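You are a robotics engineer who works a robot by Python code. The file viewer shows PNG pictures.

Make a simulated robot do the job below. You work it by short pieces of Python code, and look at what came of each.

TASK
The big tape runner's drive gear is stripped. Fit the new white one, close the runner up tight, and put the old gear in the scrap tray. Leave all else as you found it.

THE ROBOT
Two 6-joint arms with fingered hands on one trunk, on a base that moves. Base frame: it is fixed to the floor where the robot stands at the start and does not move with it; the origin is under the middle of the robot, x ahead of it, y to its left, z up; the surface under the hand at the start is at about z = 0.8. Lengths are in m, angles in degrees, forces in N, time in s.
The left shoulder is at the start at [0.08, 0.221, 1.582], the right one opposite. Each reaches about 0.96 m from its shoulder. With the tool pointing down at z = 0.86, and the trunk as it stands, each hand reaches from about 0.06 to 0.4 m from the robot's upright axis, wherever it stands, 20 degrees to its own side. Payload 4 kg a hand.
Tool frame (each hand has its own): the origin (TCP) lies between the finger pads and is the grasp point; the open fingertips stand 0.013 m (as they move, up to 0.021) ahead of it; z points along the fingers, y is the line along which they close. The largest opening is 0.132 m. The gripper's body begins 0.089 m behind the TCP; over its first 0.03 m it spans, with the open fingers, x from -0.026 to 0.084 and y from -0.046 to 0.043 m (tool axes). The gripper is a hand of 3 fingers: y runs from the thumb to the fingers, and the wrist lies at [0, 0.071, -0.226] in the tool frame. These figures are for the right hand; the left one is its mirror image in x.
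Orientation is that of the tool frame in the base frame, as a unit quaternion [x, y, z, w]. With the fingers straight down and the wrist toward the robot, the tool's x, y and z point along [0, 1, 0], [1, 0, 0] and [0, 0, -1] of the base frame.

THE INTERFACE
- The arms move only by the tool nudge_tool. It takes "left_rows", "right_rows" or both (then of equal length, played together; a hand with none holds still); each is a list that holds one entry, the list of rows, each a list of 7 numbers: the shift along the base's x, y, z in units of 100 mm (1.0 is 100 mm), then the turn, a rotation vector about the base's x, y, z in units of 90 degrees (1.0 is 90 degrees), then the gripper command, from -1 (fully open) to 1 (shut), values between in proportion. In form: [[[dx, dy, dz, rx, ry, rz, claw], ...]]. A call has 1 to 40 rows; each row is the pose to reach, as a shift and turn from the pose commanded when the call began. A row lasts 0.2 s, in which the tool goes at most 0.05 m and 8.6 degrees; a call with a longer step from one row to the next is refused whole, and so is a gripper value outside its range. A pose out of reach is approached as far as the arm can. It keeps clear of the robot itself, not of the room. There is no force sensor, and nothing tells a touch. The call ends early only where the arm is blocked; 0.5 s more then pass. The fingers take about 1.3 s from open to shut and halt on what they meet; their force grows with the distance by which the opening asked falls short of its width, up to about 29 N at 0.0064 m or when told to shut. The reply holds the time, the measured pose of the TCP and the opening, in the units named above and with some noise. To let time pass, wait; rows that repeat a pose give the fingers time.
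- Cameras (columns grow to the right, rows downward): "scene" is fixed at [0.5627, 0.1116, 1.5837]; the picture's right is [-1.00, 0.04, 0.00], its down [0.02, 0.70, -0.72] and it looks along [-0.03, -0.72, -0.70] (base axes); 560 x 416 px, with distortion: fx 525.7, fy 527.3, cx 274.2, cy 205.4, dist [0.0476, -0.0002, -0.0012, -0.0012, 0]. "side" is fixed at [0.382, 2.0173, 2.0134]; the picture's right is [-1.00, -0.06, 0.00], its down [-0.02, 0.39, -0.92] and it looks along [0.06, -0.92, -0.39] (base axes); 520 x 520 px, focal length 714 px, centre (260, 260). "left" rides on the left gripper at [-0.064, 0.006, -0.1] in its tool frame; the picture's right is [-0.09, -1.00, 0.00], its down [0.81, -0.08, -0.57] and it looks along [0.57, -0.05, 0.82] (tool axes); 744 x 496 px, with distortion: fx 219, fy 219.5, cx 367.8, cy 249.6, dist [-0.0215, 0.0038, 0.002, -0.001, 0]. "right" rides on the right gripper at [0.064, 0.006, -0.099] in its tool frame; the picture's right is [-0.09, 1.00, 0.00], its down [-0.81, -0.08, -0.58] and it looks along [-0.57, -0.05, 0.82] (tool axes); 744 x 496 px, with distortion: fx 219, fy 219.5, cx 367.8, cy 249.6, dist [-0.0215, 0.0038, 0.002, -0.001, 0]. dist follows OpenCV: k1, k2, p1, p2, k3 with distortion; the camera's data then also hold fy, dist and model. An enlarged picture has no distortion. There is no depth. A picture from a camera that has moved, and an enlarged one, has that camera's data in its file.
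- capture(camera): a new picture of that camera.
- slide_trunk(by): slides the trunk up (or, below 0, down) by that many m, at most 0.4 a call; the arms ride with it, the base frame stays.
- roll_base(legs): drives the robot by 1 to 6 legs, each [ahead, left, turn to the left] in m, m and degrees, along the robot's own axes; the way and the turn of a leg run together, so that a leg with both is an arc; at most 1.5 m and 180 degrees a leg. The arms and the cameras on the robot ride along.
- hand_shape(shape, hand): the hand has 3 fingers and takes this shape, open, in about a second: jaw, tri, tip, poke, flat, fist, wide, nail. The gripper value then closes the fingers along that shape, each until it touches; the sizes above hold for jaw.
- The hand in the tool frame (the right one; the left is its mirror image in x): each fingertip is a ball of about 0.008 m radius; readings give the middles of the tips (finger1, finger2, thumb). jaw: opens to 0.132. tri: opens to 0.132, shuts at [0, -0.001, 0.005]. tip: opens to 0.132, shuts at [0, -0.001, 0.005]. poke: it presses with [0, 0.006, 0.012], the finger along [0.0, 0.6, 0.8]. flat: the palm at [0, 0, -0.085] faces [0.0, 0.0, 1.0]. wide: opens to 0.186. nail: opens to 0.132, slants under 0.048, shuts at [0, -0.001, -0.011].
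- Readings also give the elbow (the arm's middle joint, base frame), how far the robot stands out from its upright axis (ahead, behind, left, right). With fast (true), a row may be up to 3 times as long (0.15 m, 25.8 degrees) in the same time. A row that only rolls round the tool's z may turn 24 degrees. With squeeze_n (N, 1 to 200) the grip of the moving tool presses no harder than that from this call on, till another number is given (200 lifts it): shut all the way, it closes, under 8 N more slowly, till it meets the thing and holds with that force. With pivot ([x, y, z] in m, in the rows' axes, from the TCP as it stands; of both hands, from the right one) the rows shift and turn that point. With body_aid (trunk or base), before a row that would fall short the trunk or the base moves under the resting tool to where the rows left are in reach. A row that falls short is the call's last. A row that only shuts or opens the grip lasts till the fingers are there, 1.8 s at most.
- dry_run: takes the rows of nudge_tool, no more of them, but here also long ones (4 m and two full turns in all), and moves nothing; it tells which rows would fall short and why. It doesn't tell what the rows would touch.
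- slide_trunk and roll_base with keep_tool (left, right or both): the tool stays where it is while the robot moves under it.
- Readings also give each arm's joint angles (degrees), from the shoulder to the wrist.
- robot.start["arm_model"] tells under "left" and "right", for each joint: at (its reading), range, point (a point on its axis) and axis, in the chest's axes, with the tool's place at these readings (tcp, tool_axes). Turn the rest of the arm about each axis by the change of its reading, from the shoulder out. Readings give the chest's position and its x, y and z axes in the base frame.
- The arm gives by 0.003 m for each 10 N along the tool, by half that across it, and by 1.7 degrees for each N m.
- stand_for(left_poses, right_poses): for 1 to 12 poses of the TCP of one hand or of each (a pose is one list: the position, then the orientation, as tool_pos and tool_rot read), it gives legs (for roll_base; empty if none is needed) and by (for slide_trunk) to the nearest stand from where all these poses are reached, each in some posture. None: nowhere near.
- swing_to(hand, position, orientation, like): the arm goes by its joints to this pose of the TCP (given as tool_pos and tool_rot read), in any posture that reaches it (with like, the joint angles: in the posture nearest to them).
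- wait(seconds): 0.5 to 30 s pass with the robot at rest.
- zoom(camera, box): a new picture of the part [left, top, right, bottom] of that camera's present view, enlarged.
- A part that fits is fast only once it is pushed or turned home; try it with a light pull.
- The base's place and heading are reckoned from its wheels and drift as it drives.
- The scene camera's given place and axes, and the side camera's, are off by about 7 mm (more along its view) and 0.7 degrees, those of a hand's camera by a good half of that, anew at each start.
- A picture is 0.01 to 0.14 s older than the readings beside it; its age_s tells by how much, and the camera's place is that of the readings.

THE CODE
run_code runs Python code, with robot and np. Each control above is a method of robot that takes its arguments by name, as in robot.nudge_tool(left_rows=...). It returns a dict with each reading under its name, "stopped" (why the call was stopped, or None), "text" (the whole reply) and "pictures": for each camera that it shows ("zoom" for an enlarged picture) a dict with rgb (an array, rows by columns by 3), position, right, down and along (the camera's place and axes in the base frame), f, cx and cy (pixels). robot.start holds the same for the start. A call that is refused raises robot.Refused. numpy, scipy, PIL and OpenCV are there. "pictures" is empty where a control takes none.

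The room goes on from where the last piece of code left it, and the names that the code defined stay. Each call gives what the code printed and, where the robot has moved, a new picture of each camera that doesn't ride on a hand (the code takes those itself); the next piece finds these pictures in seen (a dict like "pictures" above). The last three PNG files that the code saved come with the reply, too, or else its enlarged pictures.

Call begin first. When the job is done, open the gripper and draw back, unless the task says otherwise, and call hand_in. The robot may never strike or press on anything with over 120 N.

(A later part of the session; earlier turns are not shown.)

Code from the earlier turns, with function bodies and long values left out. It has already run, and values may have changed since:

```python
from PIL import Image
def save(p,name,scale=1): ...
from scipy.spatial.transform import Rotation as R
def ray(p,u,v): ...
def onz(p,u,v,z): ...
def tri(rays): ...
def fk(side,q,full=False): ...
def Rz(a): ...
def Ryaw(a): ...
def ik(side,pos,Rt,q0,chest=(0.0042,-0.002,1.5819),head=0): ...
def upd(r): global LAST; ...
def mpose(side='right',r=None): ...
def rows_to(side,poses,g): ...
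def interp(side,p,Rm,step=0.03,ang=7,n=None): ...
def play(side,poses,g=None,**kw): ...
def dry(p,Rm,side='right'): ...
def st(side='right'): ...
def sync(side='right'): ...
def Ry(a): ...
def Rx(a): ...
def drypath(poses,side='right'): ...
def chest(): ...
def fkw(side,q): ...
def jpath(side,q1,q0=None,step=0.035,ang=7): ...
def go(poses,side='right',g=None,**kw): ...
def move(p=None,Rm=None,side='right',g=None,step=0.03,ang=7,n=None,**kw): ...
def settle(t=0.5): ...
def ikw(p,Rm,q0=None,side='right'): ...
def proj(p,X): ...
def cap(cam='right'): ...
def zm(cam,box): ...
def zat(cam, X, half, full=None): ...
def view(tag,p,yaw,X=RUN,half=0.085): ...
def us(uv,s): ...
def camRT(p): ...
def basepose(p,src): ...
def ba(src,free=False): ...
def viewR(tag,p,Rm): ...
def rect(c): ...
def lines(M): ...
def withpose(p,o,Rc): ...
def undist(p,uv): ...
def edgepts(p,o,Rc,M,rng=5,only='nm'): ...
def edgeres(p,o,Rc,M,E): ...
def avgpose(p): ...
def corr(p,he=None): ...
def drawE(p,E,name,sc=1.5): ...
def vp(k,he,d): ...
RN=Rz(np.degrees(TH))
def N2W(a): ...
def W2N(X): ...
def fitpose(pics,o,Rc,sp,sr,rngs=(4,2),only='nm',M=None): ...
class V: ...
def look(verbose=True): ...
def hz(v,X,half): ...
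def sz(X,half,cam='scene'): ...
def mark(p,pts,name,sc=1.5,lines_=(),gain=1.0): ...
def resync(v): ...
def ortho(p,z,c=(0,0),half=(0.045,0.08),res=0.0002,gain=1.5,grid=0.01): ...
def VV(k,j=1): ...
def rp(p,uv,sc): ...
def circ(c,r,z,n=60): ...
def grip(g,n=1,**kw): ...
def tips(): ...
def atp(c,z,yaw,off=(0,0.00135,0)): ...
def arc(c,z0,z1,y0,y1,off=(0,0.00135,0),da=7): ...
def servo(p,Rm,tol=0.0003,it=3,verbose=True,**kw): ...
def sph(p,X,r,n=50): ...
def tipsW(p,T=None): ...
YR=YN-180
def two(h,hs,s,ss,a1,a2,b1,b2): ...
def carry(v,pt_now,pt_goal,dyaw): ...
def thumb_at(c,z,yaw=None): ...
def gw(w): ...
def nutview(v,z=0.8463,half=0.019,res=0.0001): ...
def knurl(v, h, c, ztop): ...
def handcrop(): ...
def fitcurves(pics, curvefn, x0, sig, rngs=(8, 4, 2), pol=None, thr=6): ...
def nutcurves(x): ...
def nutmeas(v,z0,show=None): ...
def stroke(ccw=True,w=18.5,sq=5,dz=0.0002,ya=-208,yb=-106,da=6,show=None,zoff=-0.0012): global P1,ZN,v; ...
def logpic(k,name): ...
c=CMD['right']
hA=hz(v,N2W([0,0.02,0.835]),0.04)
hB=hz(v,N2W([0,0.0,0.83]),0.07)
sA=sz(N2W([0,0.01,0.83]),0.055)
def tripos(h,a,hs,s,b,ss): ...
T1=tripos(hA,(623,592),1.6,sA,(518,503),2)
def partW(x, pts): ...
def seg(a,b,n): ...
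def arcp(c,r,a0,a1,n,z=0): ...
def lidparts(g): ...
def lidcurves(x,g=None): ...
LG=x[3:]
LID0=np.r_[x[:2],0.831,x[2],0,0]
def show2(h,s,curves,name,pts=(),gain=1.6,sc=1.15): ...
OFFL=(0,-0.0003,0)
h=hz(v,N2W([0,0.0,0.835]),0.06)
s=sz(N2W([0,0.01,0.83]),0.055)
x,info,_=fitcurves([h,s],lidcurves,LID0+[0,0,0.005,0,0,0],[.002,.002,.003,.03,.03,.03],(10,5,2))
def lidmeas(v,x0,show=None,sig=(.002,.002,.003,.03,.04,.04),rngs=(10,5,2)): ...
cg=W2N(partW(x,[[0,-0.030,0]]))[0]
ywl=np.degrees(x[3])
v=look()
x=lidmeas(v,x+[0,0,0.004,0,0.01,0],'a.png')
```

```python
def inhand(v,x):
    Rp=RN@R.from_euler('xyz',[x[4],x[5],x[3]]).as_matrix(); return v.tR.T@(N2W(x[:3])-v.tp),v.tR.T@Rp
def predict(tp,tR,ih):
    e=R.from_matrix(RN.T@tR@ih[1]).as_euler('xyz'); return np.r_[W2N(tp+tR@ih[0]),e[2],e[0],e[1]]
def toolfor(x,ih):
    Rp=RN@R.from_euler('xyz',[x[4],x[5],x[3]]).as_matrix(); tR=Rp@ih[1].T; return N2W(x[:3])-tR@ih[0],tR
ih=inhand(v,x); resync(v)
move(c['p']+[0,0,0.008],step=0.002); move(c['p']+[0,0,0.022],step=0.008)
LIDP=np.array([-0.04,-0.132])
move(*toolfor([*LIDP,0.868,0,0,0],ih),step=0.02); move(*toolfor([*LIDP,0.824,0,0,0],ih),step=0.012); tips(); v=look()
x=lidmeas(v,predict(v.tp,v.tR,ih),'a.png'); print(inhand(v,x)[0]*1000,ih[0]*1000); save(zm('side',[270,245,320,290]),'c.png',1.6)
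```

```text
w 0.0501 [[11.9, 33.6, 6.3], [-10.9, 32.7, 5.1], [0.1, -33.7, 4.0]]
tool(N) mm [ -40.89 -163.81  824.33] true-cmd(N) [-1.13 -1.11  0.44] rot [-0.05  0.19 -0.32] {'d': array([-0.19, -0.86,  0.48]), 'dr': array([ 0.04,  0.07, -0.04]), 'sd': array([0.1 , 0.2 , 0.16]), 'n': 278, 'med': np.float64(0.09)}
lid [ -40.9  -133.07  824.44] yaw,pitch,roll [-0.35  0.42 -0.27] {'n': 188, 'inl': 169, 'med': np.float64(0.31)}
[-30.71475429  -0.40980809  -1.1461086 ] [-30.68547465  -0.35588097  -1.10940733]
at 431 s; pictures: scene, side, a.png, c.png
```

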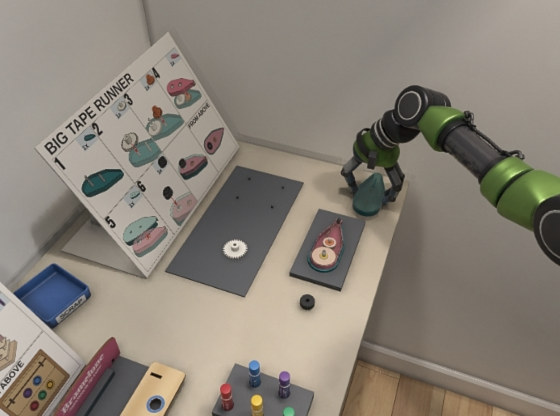

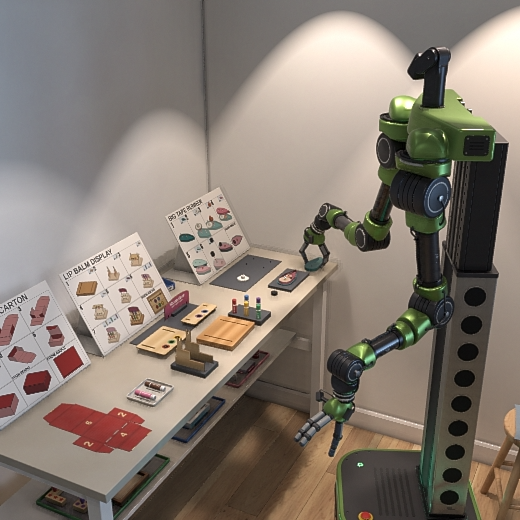

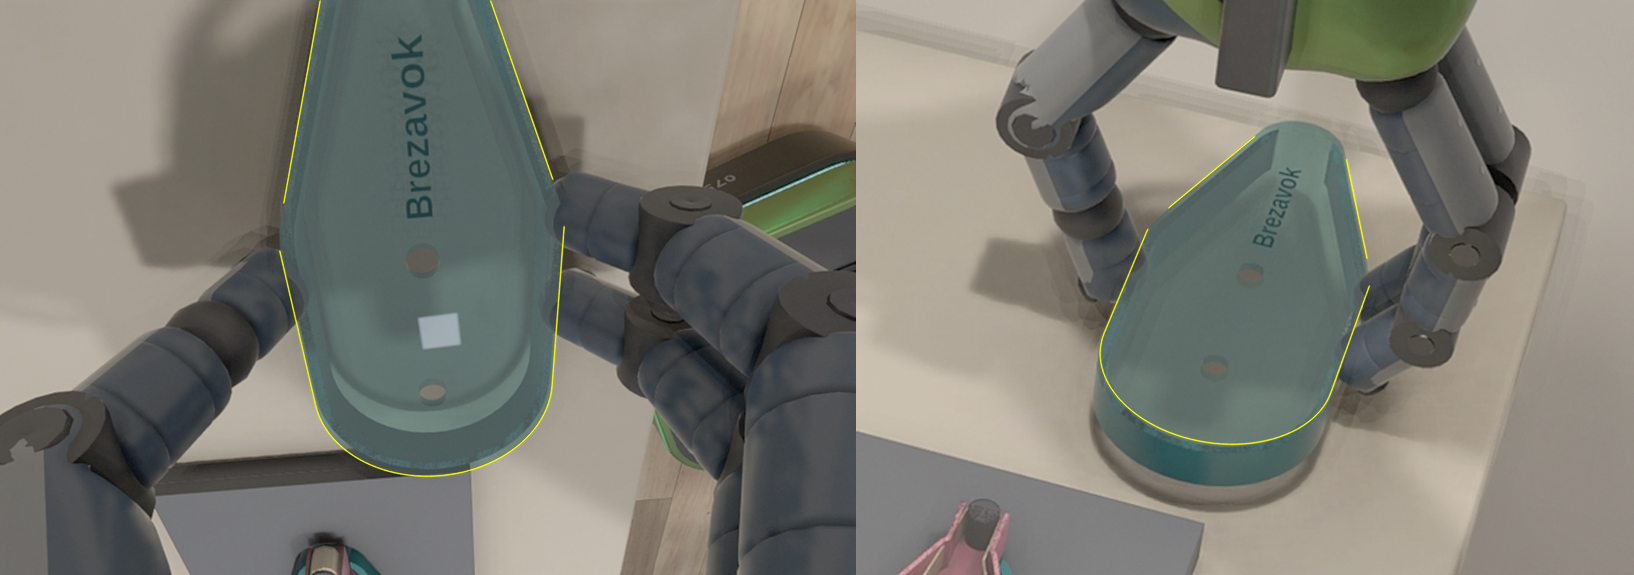

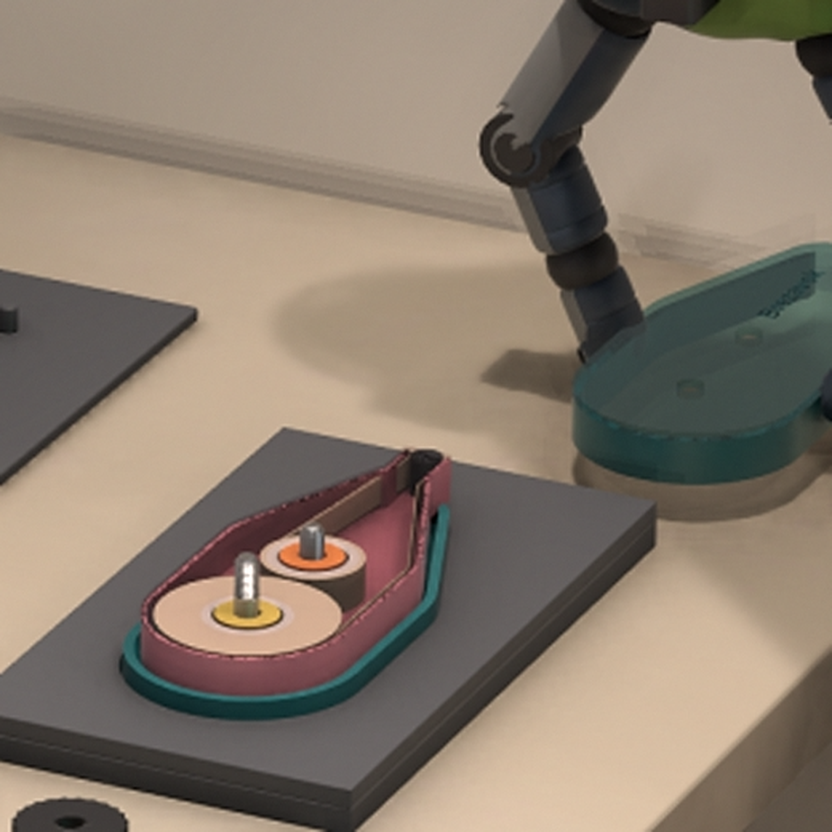

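```python
resync(v); ih=inhand(v,x)
move(*toolfor([*x[:2],0.8155,x[3],0,0],ih),step=0.003); v=look(); x=lidmeas(v,predict(v.tp,v.tR,ih))
grip(gw(70),2); move(c['p']+[0,0,0.03],step=0.01); settle(); v=look(); LIDX=lidmeas(v,np.r_[x[:2],0.8145,x[3],0,0],'a.png'); resync(v)
move(c['p']+[0,0,0.04]); move(N2W([0,0.014,0.88]),Ryaw(YR)); move(N2W([0,0.014,0.87])); settle(); v=look(); resync(v)
hB=hz(v,N2W([0,0.0,0.83]),0.06); sA=sz(N2W([0,0.01,0.83]),0.055)
mark(hB,[],'b.png',1.6,gain=1.3); mark(sA,[],'c.png',2,gain=1.3)
```

```text
tool(N) mm [ -41.42 -163.47  815.57] true-cmd(N) [-0.53  0.34 -0.04] rot [ 0.39 -0.27  0.01] {'d': array([-0.42, -0.8 , -0.55]), 'dr': array([ 0.04,  0.08, -0.06]), 'sd': array([0.11, 0.2 , 0.16]), 'n': 249, 'med': np.float64(0.1)}
lid [ -41.41 -132.84  815.68] yaw,pitch,roll [-0.35  0.66 -0.24] {'n': 187, 'inl': 177, 'med': np.float64(0.22)}
tool(N) mm [ -41.34 -163.29  845.76] true-cmd(N) [-0.45  0.52  0.16] rot [ 0.38 -0.27 -0.02] {'d': array([-0.35, -0.32, -0.99]), 'dr': array([ 0.05,  0.1 , -0.03]), 'sd': array([0.1 , 0.19, 0.17]), 'n': 329, 'med': np.float64(0.08)}
lid [ -41.49 -132.5   814.32] yaw,pitch,roll [-0.62  0.45 -0.54] {'n': 200, 'inl': 184, 'med': np.float64(0.23)}
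tool(N) mm [7.000e-02 1.591e+01 8.684e+02] true-cmd(N) [ 0.07  1.91 -1.6 ] rot [-0.28  0.27  0.22] {'d': array([ 0.03,  0.07, -0.1 ]), 'dr': array([-0.02,  0.03,  0.05]), 'sd': array([0.1 , 0.23, 0.13]), 'n': 244, 'med': np.float64(0.06)}
at 438 s; pictures: scene, side, a.png, b.png, c.png
```

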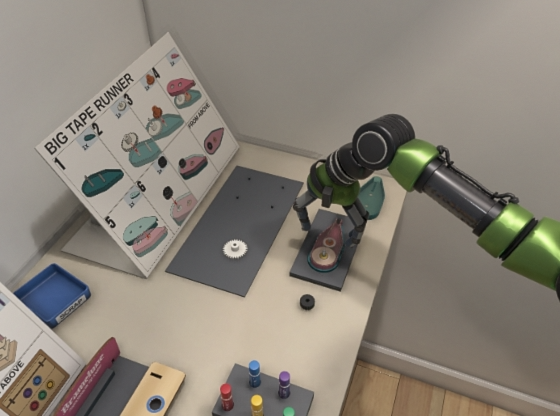

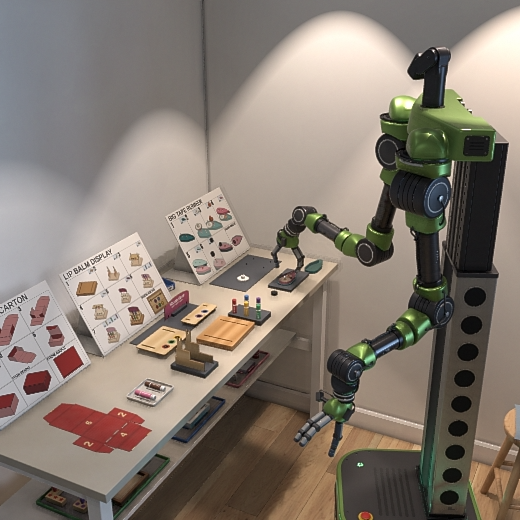

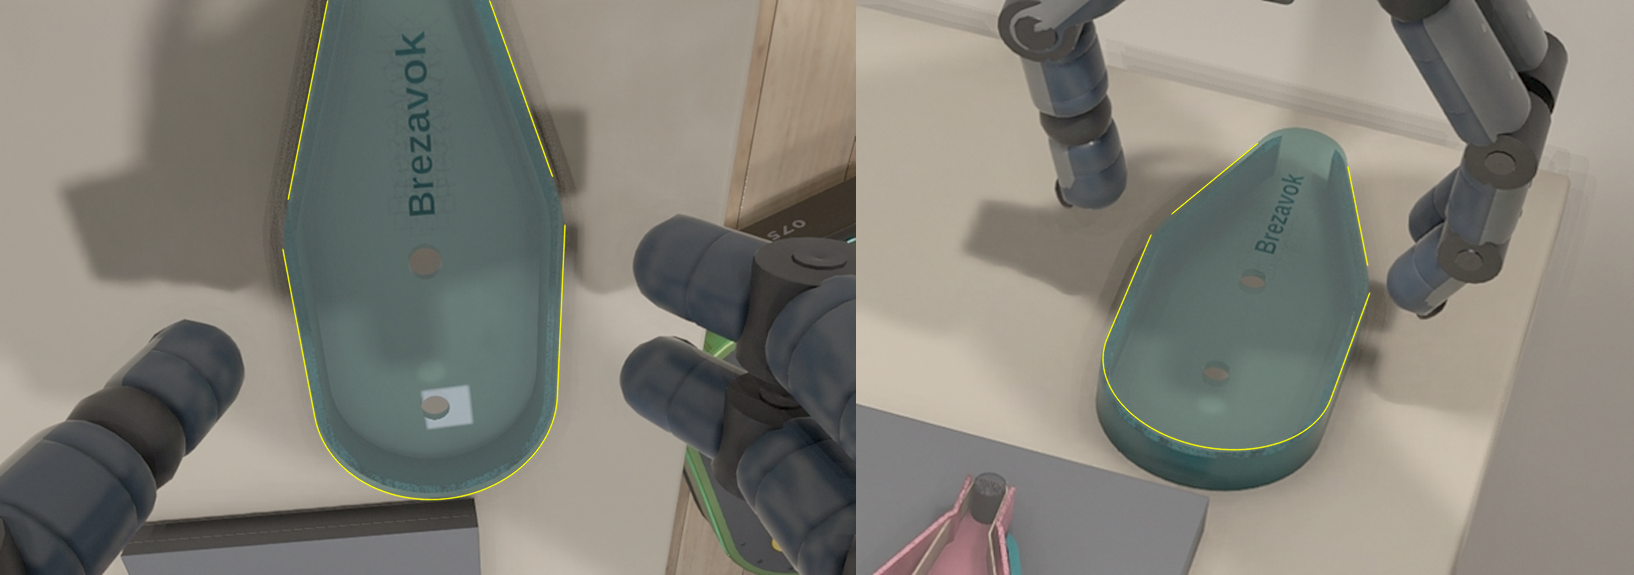

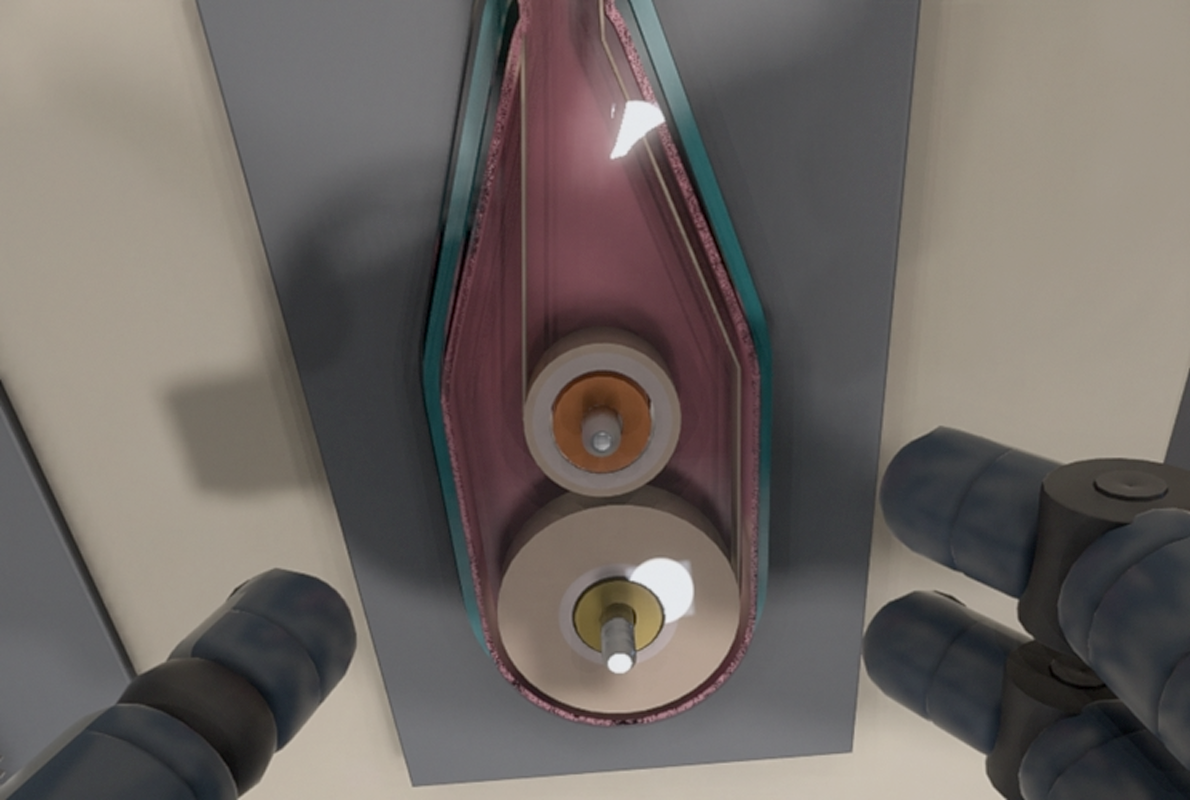

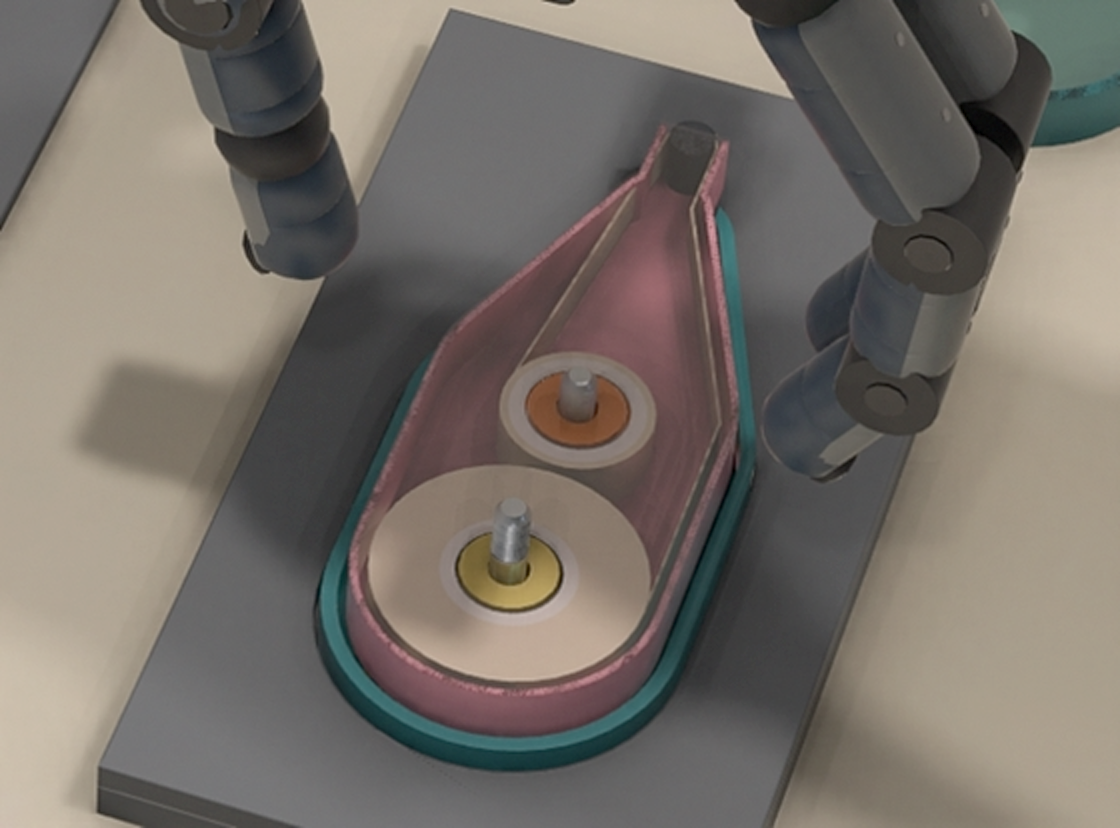

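```python
T1=tripos(hB,(620,662),1.6,sA,(513,508),2); T2=tripos(hB,(602,441),1.6,sA,(580,374),2)
def cfit(pics,c0,r0,z0,rngs=(5,3,2),a0=0,a1=360,sr=0.001):
    x,info,_=fitcurves(pics,lambda x:[(N2W(arcp(x[:2],x[3],a0,a1,70,x[2])),0,None)],[c0[0],c0[1],z0,r0],[.002,.002,.002,sr],rngs); print((x*1000).round(2),info); return x
cA=cfit([hB,sA],T1,0.0213,0.8265); cB=cfit([hB,sA],T2,0.012,0.8265); hubA=cfit([hB,sA],T1,0.008,0.8265,(3,2)); hubB=cfit([hB,sA],T2,0.008,0.8265,(3,2))
save(np.hstack([ortho(p,z,(0,0.003),(0.036,0.072),0.00018,gain=1.3) for z in(0.828,0.817) for p in(hB,sA)]),'a.png')
```

```text
[-6.7000e-01  4.0670e+01  8.4076e+02] miss 0.03
[ -0.92   4.08 834.07] miss 0.03
[ -0.95  40.8  825.81  22.23] {'n': 140, 'inl': 139, 'med': np.float64(0.08)}
[ -1.09   4.26 825.8   12.62] {'n': 140, 'inl': 138, 'med': np.float64(0.08)}
[ -0.92  40.82 825.91   8.58] {'n': 139, 'inl': 118, 'med': np.float64(0.2)}
[ -1.11   4.25 825.9    8.56] {'n': 134, 'inl': 116, 'med': np.float64(0.14)}
at 438 s; pictures: a.png
```

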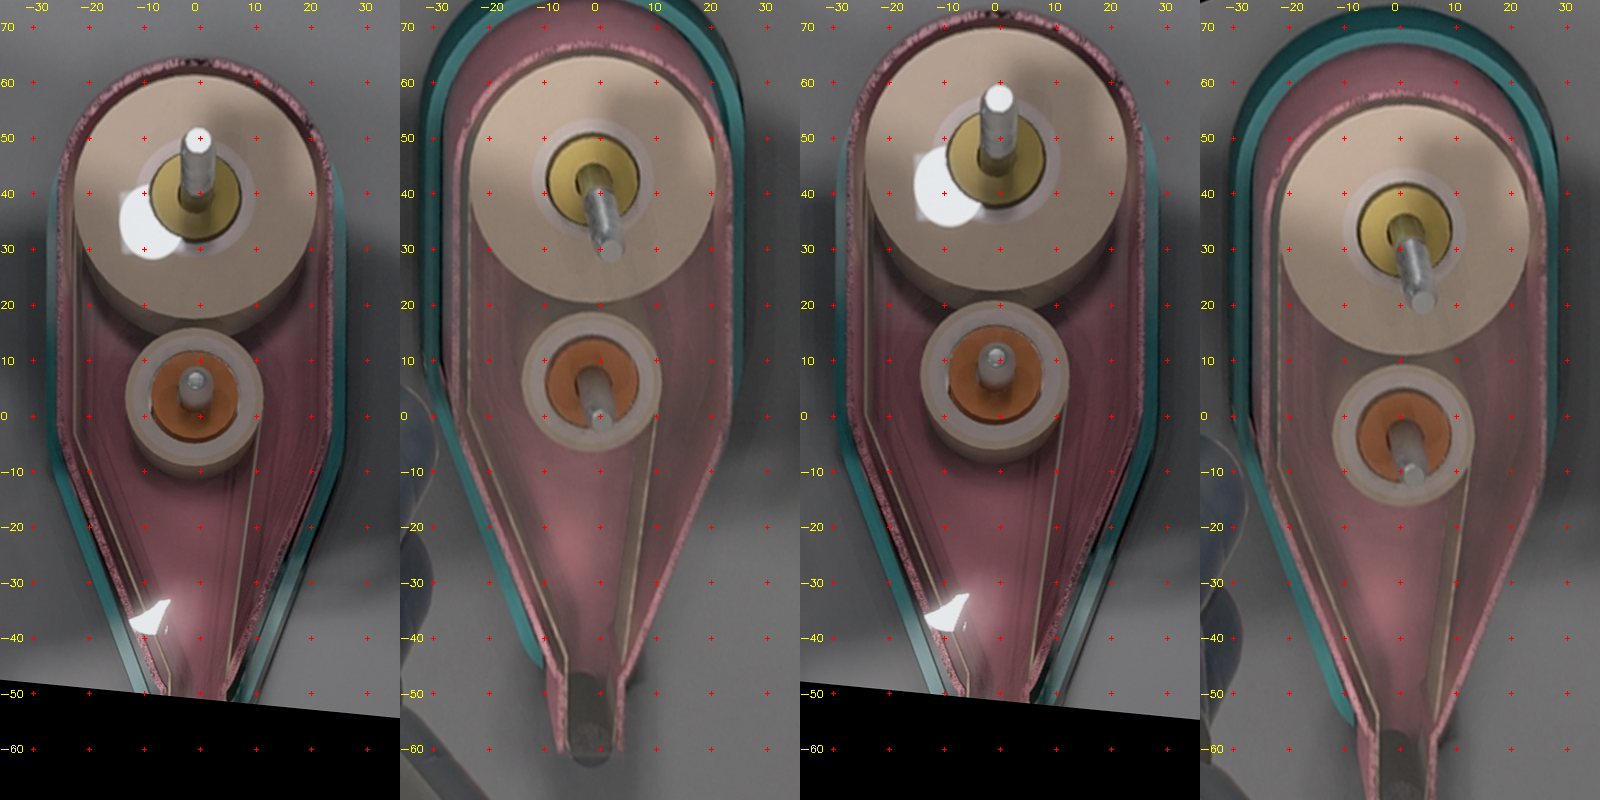

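```python
DP=0.03655
def cascurves(x,g=None):
    g=CG if g is None else g; zt=np.array([0,0,g[0]])
    return [(partW(x,arcp((0,0),0.02223,0,360,70)),0,None),(partW(x,arcp((0,-DP),0.01262,0,360,50)),0,None),
            (partW(x,seg((g[2],-0.082),(g[1],-0.05),16)+zt),0,None),(partW(x,seg((-g[1],-0.05),(-g[2],-0.082),16)+zt),0,[0])]
CAS0=np.r_[cA[:3],np.arctan2(cB[0]-cA[0],cA[1]-cB[1]),0,0]
xx,info,_=fitcurves([hB,sA],lambda g:cascurves(CAS0,g),[0.0005,0.0228,0.0105],[.0005,.001,.001],(3,2)); CG=xx; print(xx*1000,info,np.degrees(CAS0[3]))
show2(hB,sA,[c_[0] for c_ in cascurves(CAS0)],'a.png',gain=1.3)
def casmeas(v,x0,show=None,sig=(.002,.002,.003,.03,.04,.04),rngs=(7,4,2)):
    ctr=partW(x0,[[0,-0.025,0]])[0]; h=hz(v,ctr,0.055); s=sz(ctr,0.055)
    x,info,_=fitcurves([h,s],cascurves,x0,sig,rngs); print('cas',(x[:3]*1000).round(2),'yaw,pitch,roll',np.degrees(x[3:]).round(2),info)
    if show: show2(h,s,[c_[0] for c_ in cascurves(x)],show,gain=1.3)
    return x
cg=W2N(partW(CAS0,[[0,-0.026,0]]))[0]; ywl=np.degrees(CAS0[3])
servo(*atp(cg,0.848,YR+ywl,OFFL),it=1,g=gw(64)); v=servo(*atp(cg,0.829,YR+ywl,OFFL),it=2,step=0.006)
grip(gw(46),2,squeeze_n=4.5); settle(); tips(); v=look(); x=casmeas(v,CAS0,'b.png'); save(zm('side',[266,258,306,295]),'c.png',1.6)
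```

```text
[ 0.13708079 22.84026875  9.88228064] {'n': 285, 'inl': 284, 'med': np.float64(0.09)} -0.21826239057915908
servo err mm [ 0.62 -0.54  1.07] rot [-0.1  -0.11 -0.01] it 0 224 [0.1  0.23 0.12]
servo err mm [0.48 0.02 0.51] rot [-0.1   0.05 -0.01] it 1 215 [0.09 0.22 0.09]
w 0.045 [[11.4, 29.8, 5.0], [-12.3, 31.1, 5.3], [0.7, -31.5, 4.4]]
tool(N) mm [ -0.99  14.86 829.93] true-cmd(N) [0.36 0.07 0.93] rot [-0.09  0.03 -0.01] {'d': array([ 0.67, -0.41, -0.13]), 'dr': array([-0.03,  0.04,  0.03]), 'sd': array([0.09, 0.22, 0.1 ]), 'n': 208, 'med': np.float64(0.06)}
cas [ -1.    40.66 825.65] yaw,pitch,roll [ 0.11  0.08 -0.06] {'n': 268, 'inl': 267, 'med': np.float64(0.19)}
at 447 s; pictures: scene, side, a.png, b.png, c.png
```

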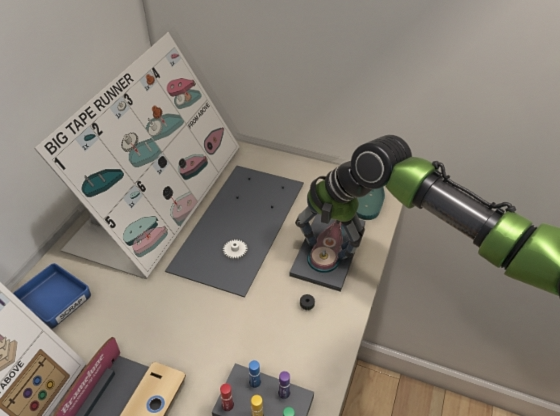

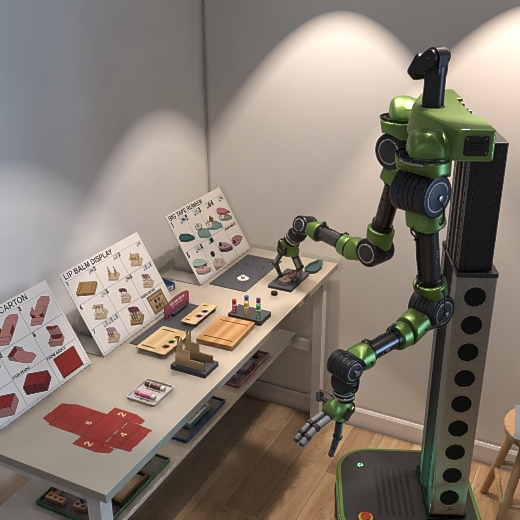

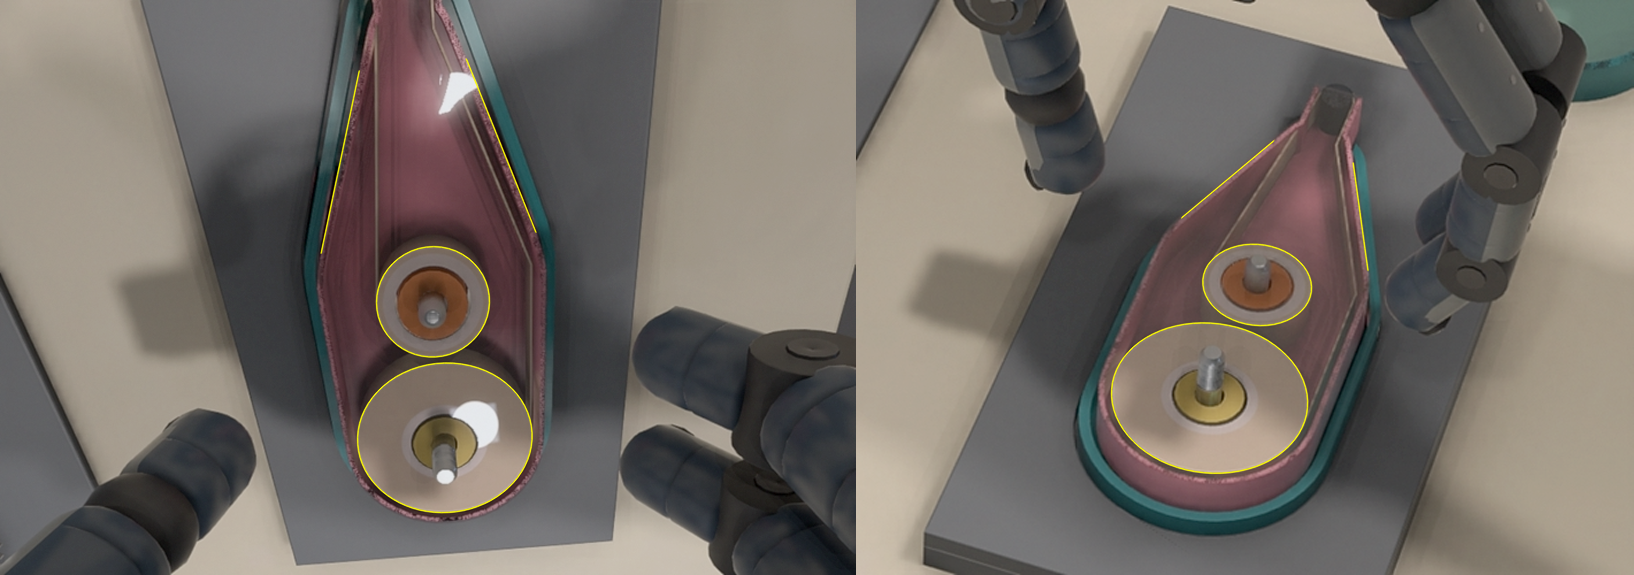

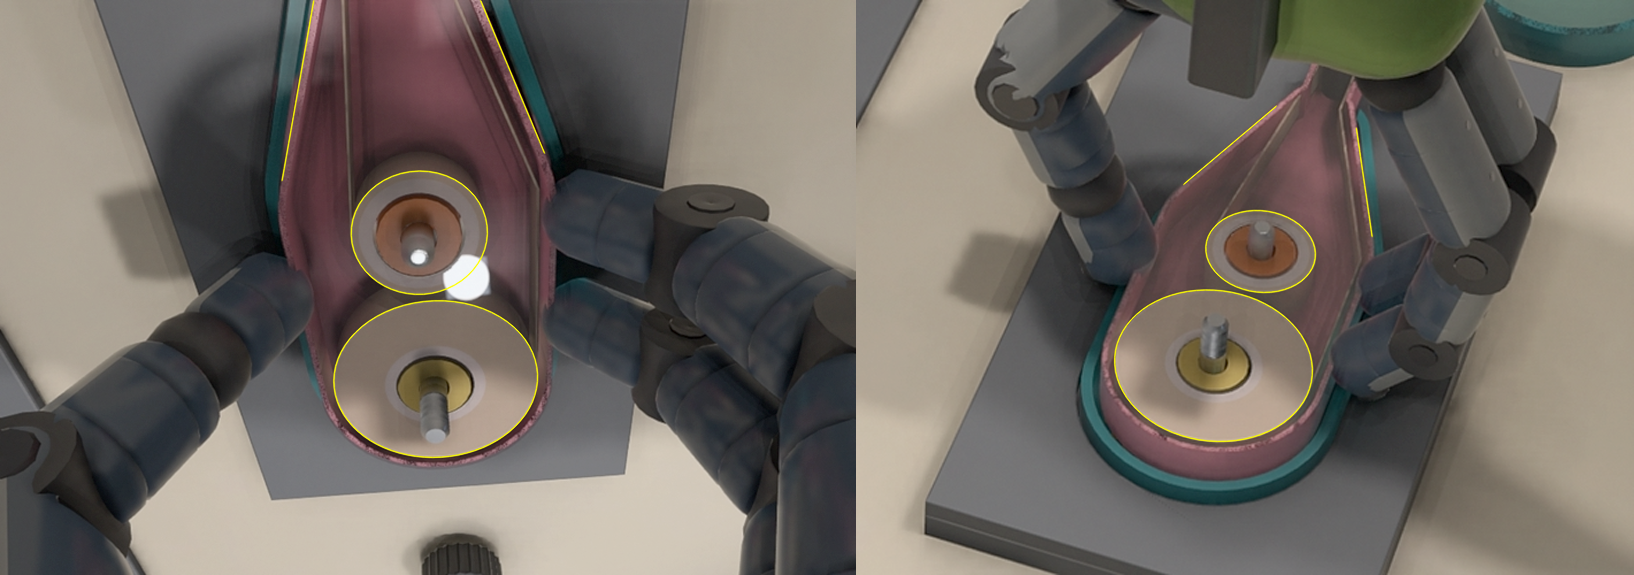

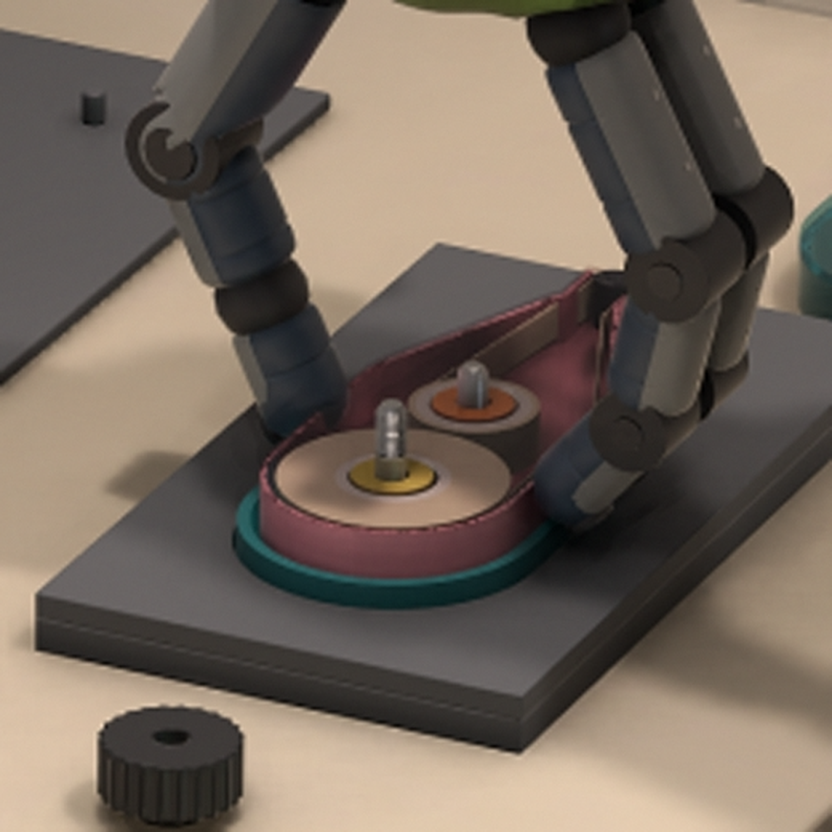

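```python
ih0=inhand(v,x)
move(c['p']+[0,0,0.004],step=0.001); settle(); tips(); v=look(); x=casmeas(v,x+[0,0,0.0025,0,0,0],'b.png',rngs=(12,6,3,2)); print(ih0[0]*1000,inhand(v,x)[0]*1000); save(zm('side',[266,258,306,295]),'c.png',1.6)
```

```text
w 0.0449 [[11.6, 31.4, 4.9], [-12.2, 30.0, 5.3], [0.7, -31.5, 4.4]]
tool(N) mm [-8.3000e-01  1.5540e+01  8.3369e+02] true-cmd(N) [0.52 0.74 0.69] rot [-0.1   0.06 -0.02] {'d': array([-0.02, -0.3 , -0.34]), 'dr': array([-0.02,  0.03,  0.02]), 'sd': array([0.09, 0.22, 0.1 ]), 'n': 223, 'med': np.float64(0.06)}
cas [ -0.96  40.38 825.72] yaw,pitch,roll [ 0.19  0.07 -0.11] {'n': 267, 'inl': 261, 'med': np.float64(0.13)}
[-25.8021837    0.10977434   4.2383594 ] [-24.85928137   0.22076216   7.92988236]
at 449 s; pictures: scene, side, b.png, c.png
```

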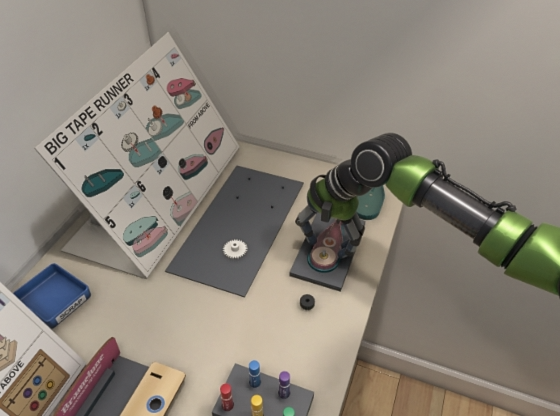

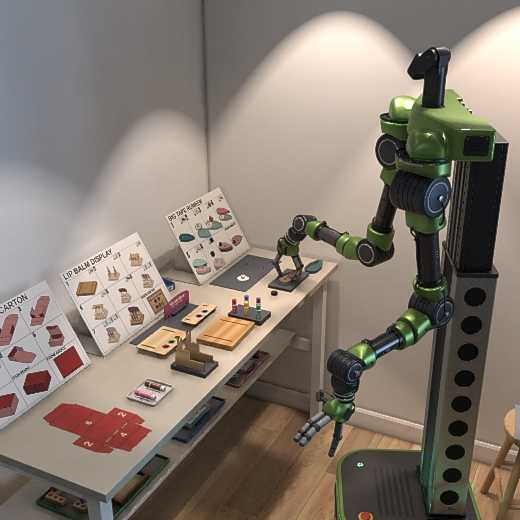

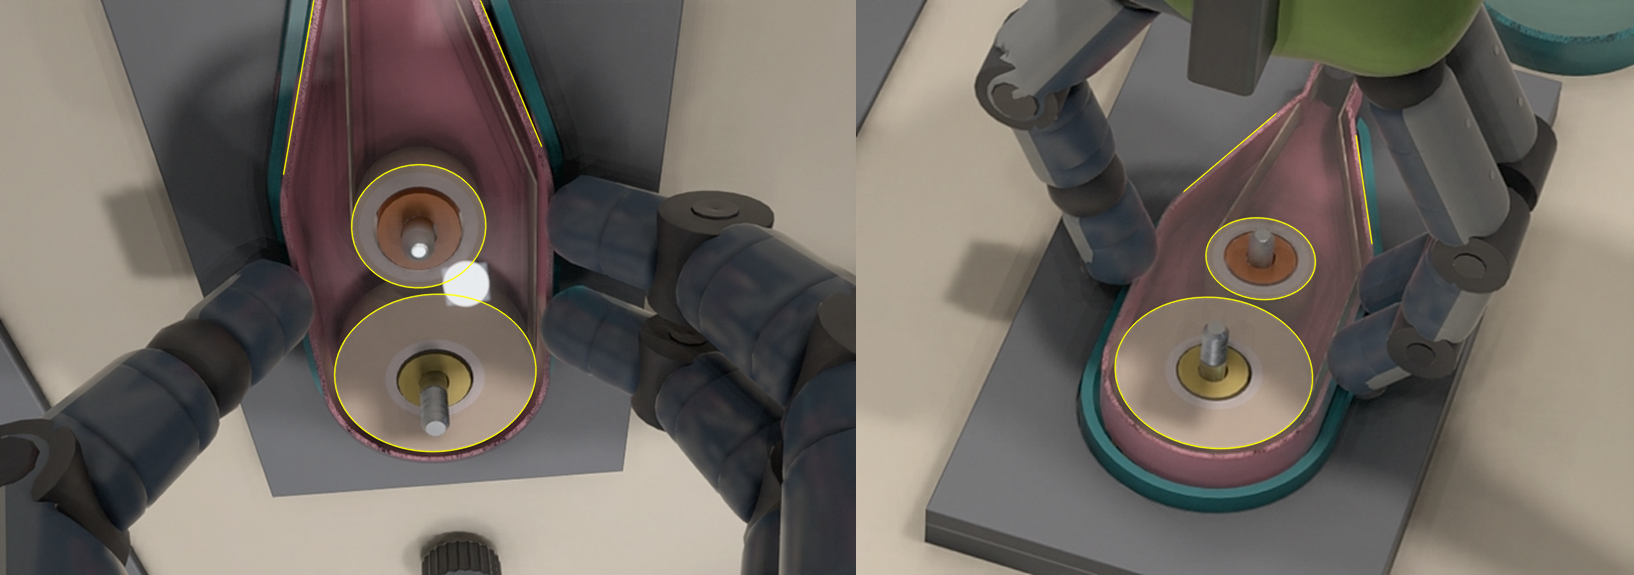

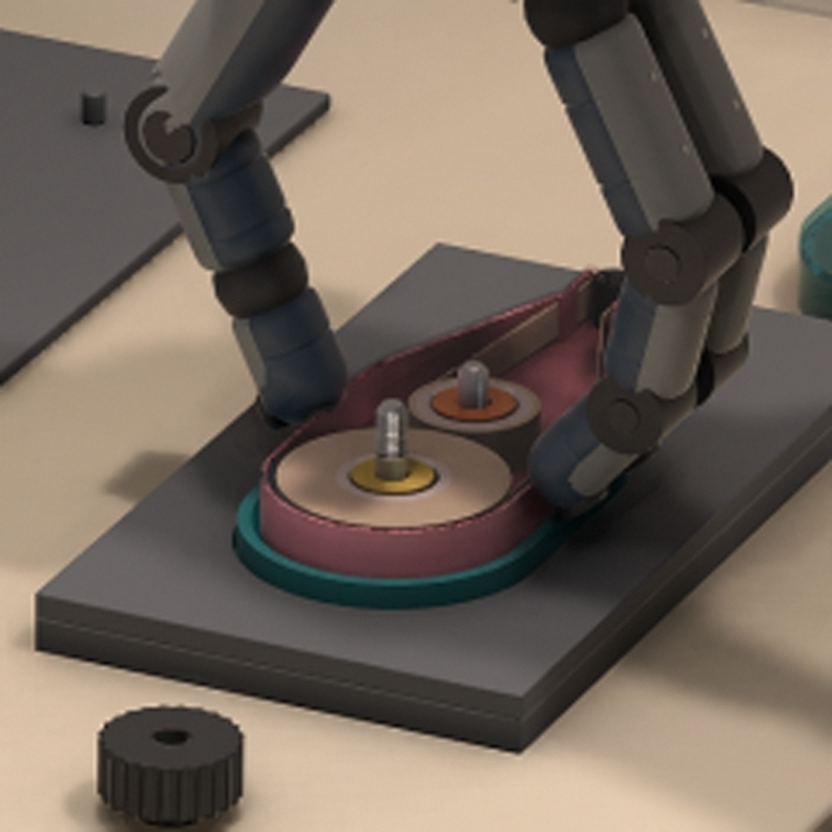

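```python
grip(gw(64),2); resync(v)
cg=W2N(partW(x,[[0,-0.026,0]]))[0]; ywl=np.degrees(x[3])
v=servo(*atp(cg,0.8272,YR+ywl,OFFL),it=2,step=0.003)
grip(gw(42),2,squeeze_n=7); settle(); tips(); v=look(); x=casmeas(v,x,'a.png'); ih0=inhand(v,x)
move(c['p']+[0,0,0.003],step=0.001); settle(); tips(); v=look(); x=casmeas(v,x+[0,0,0.0015,0,0,0],'b.png',rngs=(12,6,3,2)); print(ih0[0]*1000,inhand(v,x)[0]*1000); save(zm('side',[266,258,306,295]),'c.png',1.6)
```

```text
servo err mm [-0.8  -1.37  0.55] rot [-0.11  0.19  0.09] it 1 212 [0.09 0.22 0.09]
w 0.0469 [[12.0, 31.7, 5.1], [-12.2, 30.7, 4.7], [0.8, -30.7, 3.8]]
tool(N) mm [ -1.94  13.06 827.81] true-cmd(N) [-0.77 -1.32  0.61] rot [-0.11  0.18  0.07] {'d': array([-0.7 , -0.2 , -0.04]), 'dr': array([ 0.01,  0.04, -0.02]), 'sd': array([0.09, 0.22, 0.09]), 'n': 220, 'med': np.float64(0.06)}
cas [ -2.12  40.51 826.08] yaw,pitch,roll [-0.06  0.16 -0.28] {'n': 275, 'inl': 274, 'med': np.float64(0.22)}
w 0.0439 [[12.0, 30.2, 5.0], [-11.6, 30.2, 5.0], [0.5, -30.4, 3.5]]
tool(N) mm [ -1.62  12.32 830.86] true-cmd(N) [-0.45 -2.06  0.66] rot [-0.09  0.22  0.09] {'d': array([-0.28, -0.08,  0.04]), 'dr': array([ 0.  ,  0.01, -0.02]), 'sd': array([0.09, 0.22, 0.09]), 'n': 227, 'med': np.float64(0.06)}
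cas [ -1.71  39.85 829.02] yaw,pitch,roll [-0.08  0.53 -0.27] {'n': 272, 'inl': 263, 'med': np.float64(0.16)}
[-27.44911768   0.0511339    1.67054281] [-27.53435043  -0.04770414   1.79591667]
at 457 s; pictures: scene, side, a.png, b.png, c.png
```

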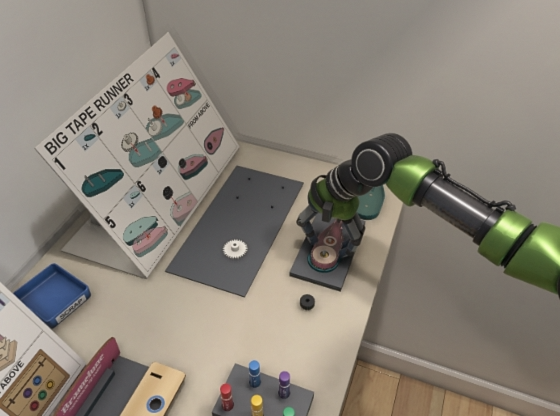

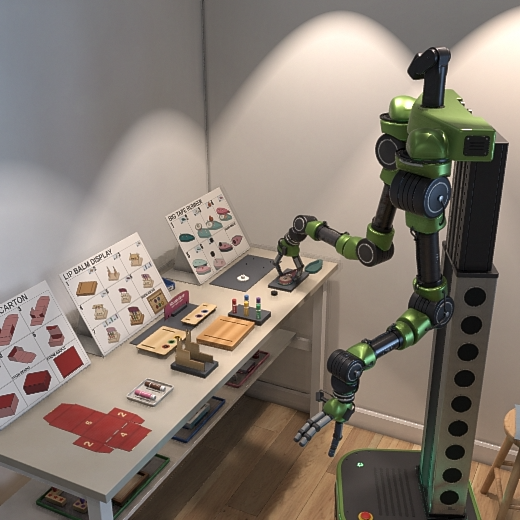

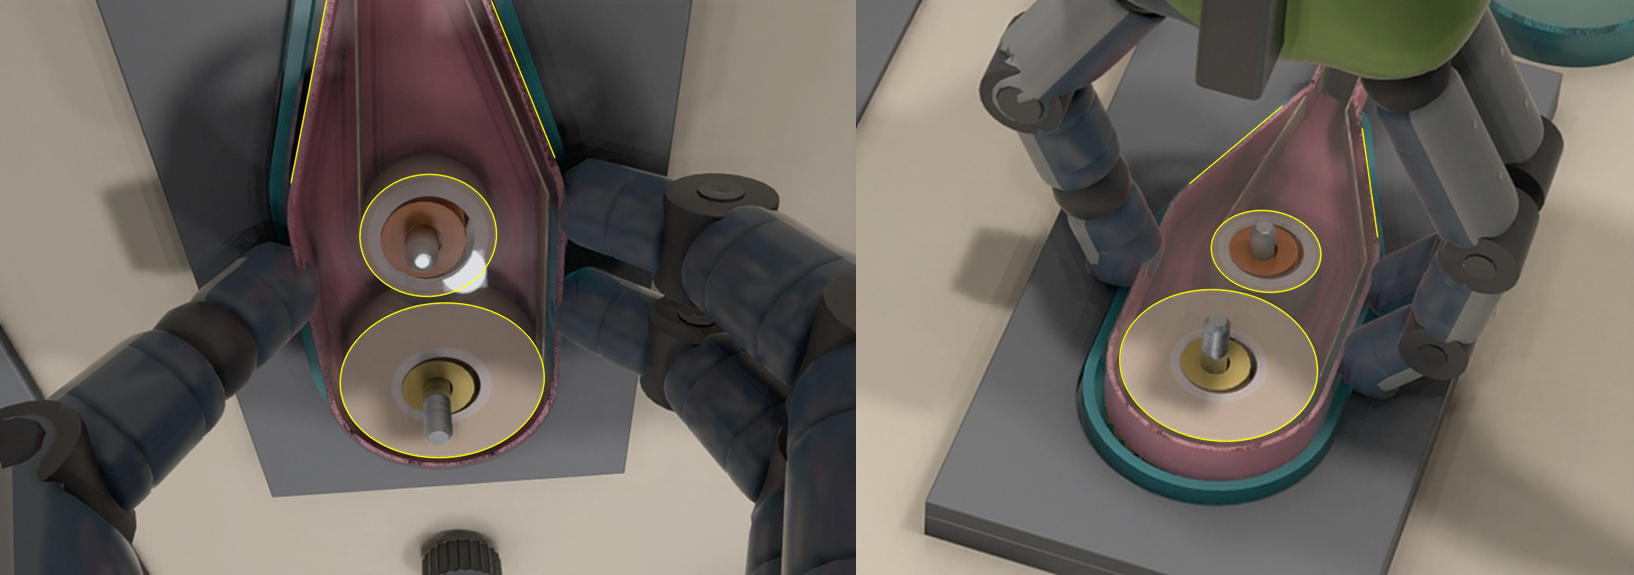

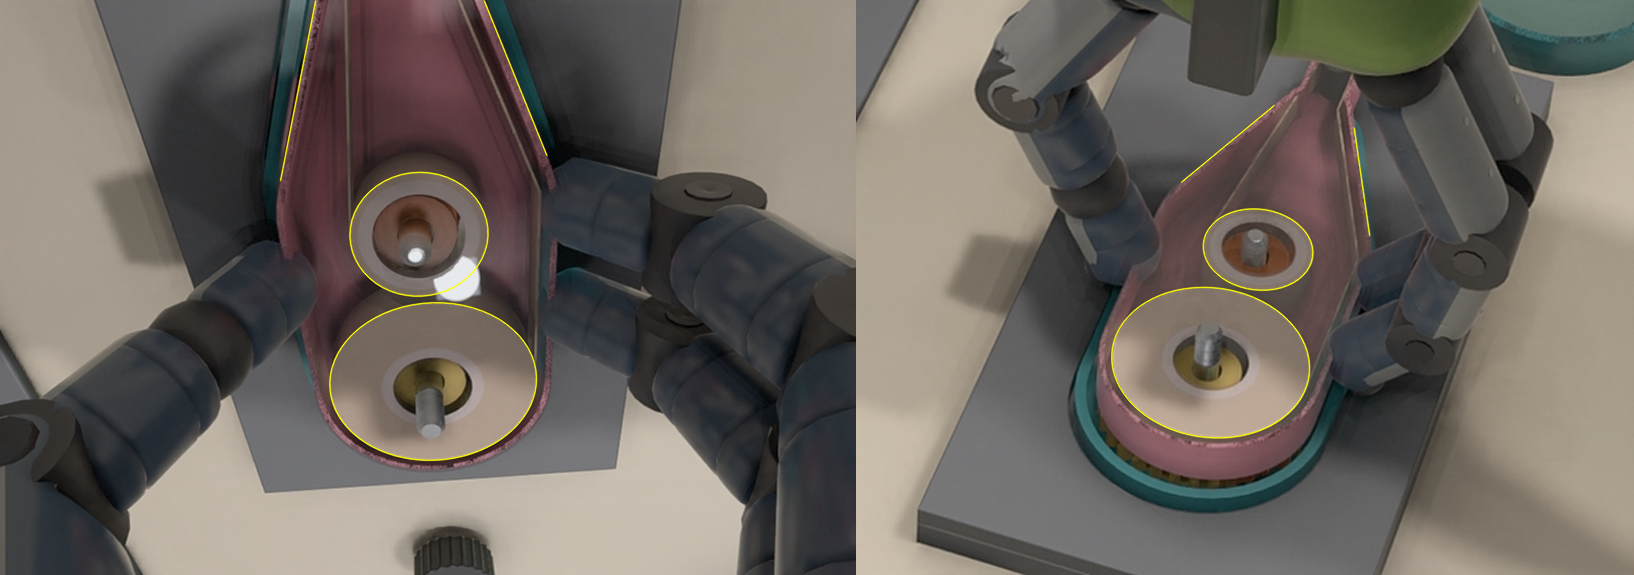

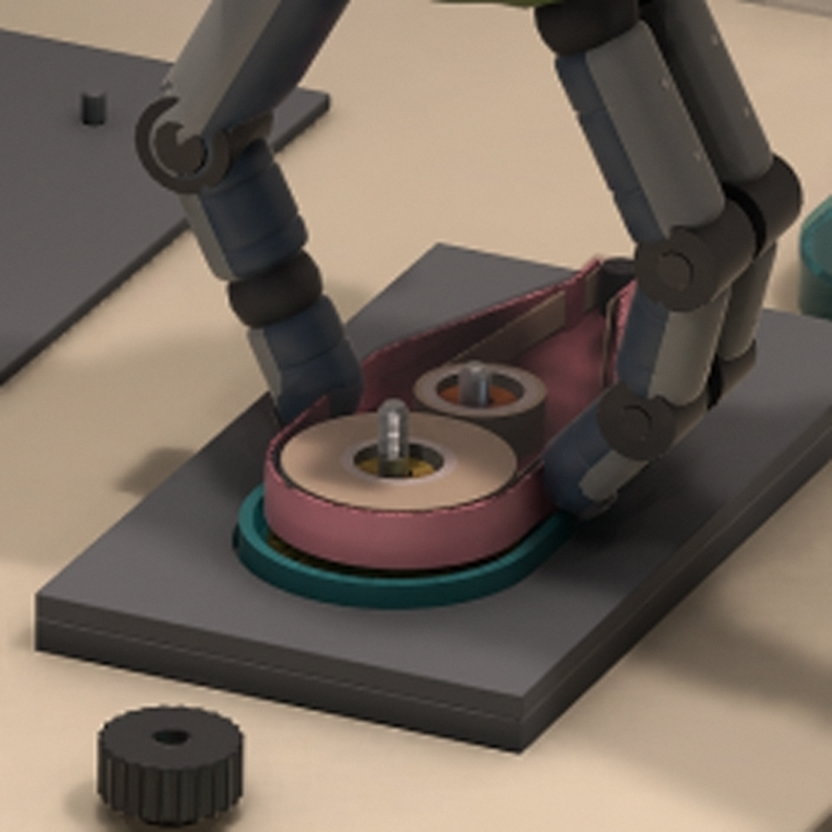

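```python
ih=inhand(v,x); resync(v)
move(*toolfor([-0.0009,0.0404,0.833,0,0,0],ih),step=0.001); tips(); v=look(); x=casmeas(v,predict(v.tp,v.tR,ih)); ih=inhand(v,x); print(ih[0]*1000); resync(v)
move(*toolfor([-0.0009,0.0404,0.840,0,0,0],ih),step=0.0015); tips(); v=look(); x=casmeas(v,predict(v.tp,v.tR,ih),'a.png'); ih=inhand(v,x); print(ih[0]*1000); save(zm('side',[266,258,306,295]),'c.png',1.6)
```

```text
w 0.0439 [[12.0, 30.2, 5.0], [-11.6, 30.2, 5.0], [0.5, -30.4, 3.5]]
tool(N) mm [ -1.04  13.38 834.66] true-cmd(N) [-0.29  0.5  -0.43] rot [ 0.06 -0.35 -0.14] {'d': array([-0.36,  0.56, -0.24]), 'dr': array([0.03, 0.01, 0.06]), 'sd': array([0.09, 0.23, 0.1 ]), 'n': 207, 'med': np.float64(0.07)}
cas [ -1.18  40.86 832.64] yaw,pitch,roll [-0.09  0.16 -0.31] {'n': 273, 'inl': 266, 'med': np.float64(0.37)}
[-2.75000234e+01  2.71759689e-02  1.75816331e+00]
w 0.0439 [[12.0, 30.2, 5.0], [-11.6, 30.2, 5.0], [0.5, -30.4, 3.5]]
tool(N) mm [-7.1000e-01  1.2600e+01  8.4172e+02] true-cmd(N) [-0.   -0.32 -0.38] rot [ 0.07  0.13 -0.02] {'d': array([ 0.33,  0.28, -0.18]), 'dr': array([ 0.01, -0.03, -0.01]), 'sd': array([0.1 , 0.24, 0.1 ]), 'n': 215, 'med': np.float64(0.06)}
cas [-7.900e-01  4.025e+01  8.394e+02] yaw,pitch,roll [-0.08  0.08  0.02] {'n': 263, 'inl': 260, 'med': np.float64(0.15)}
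[-27.67500892  -0.07958775   2.00625425]
at 459 s; pictures: scene, side, a.png, c.png
```

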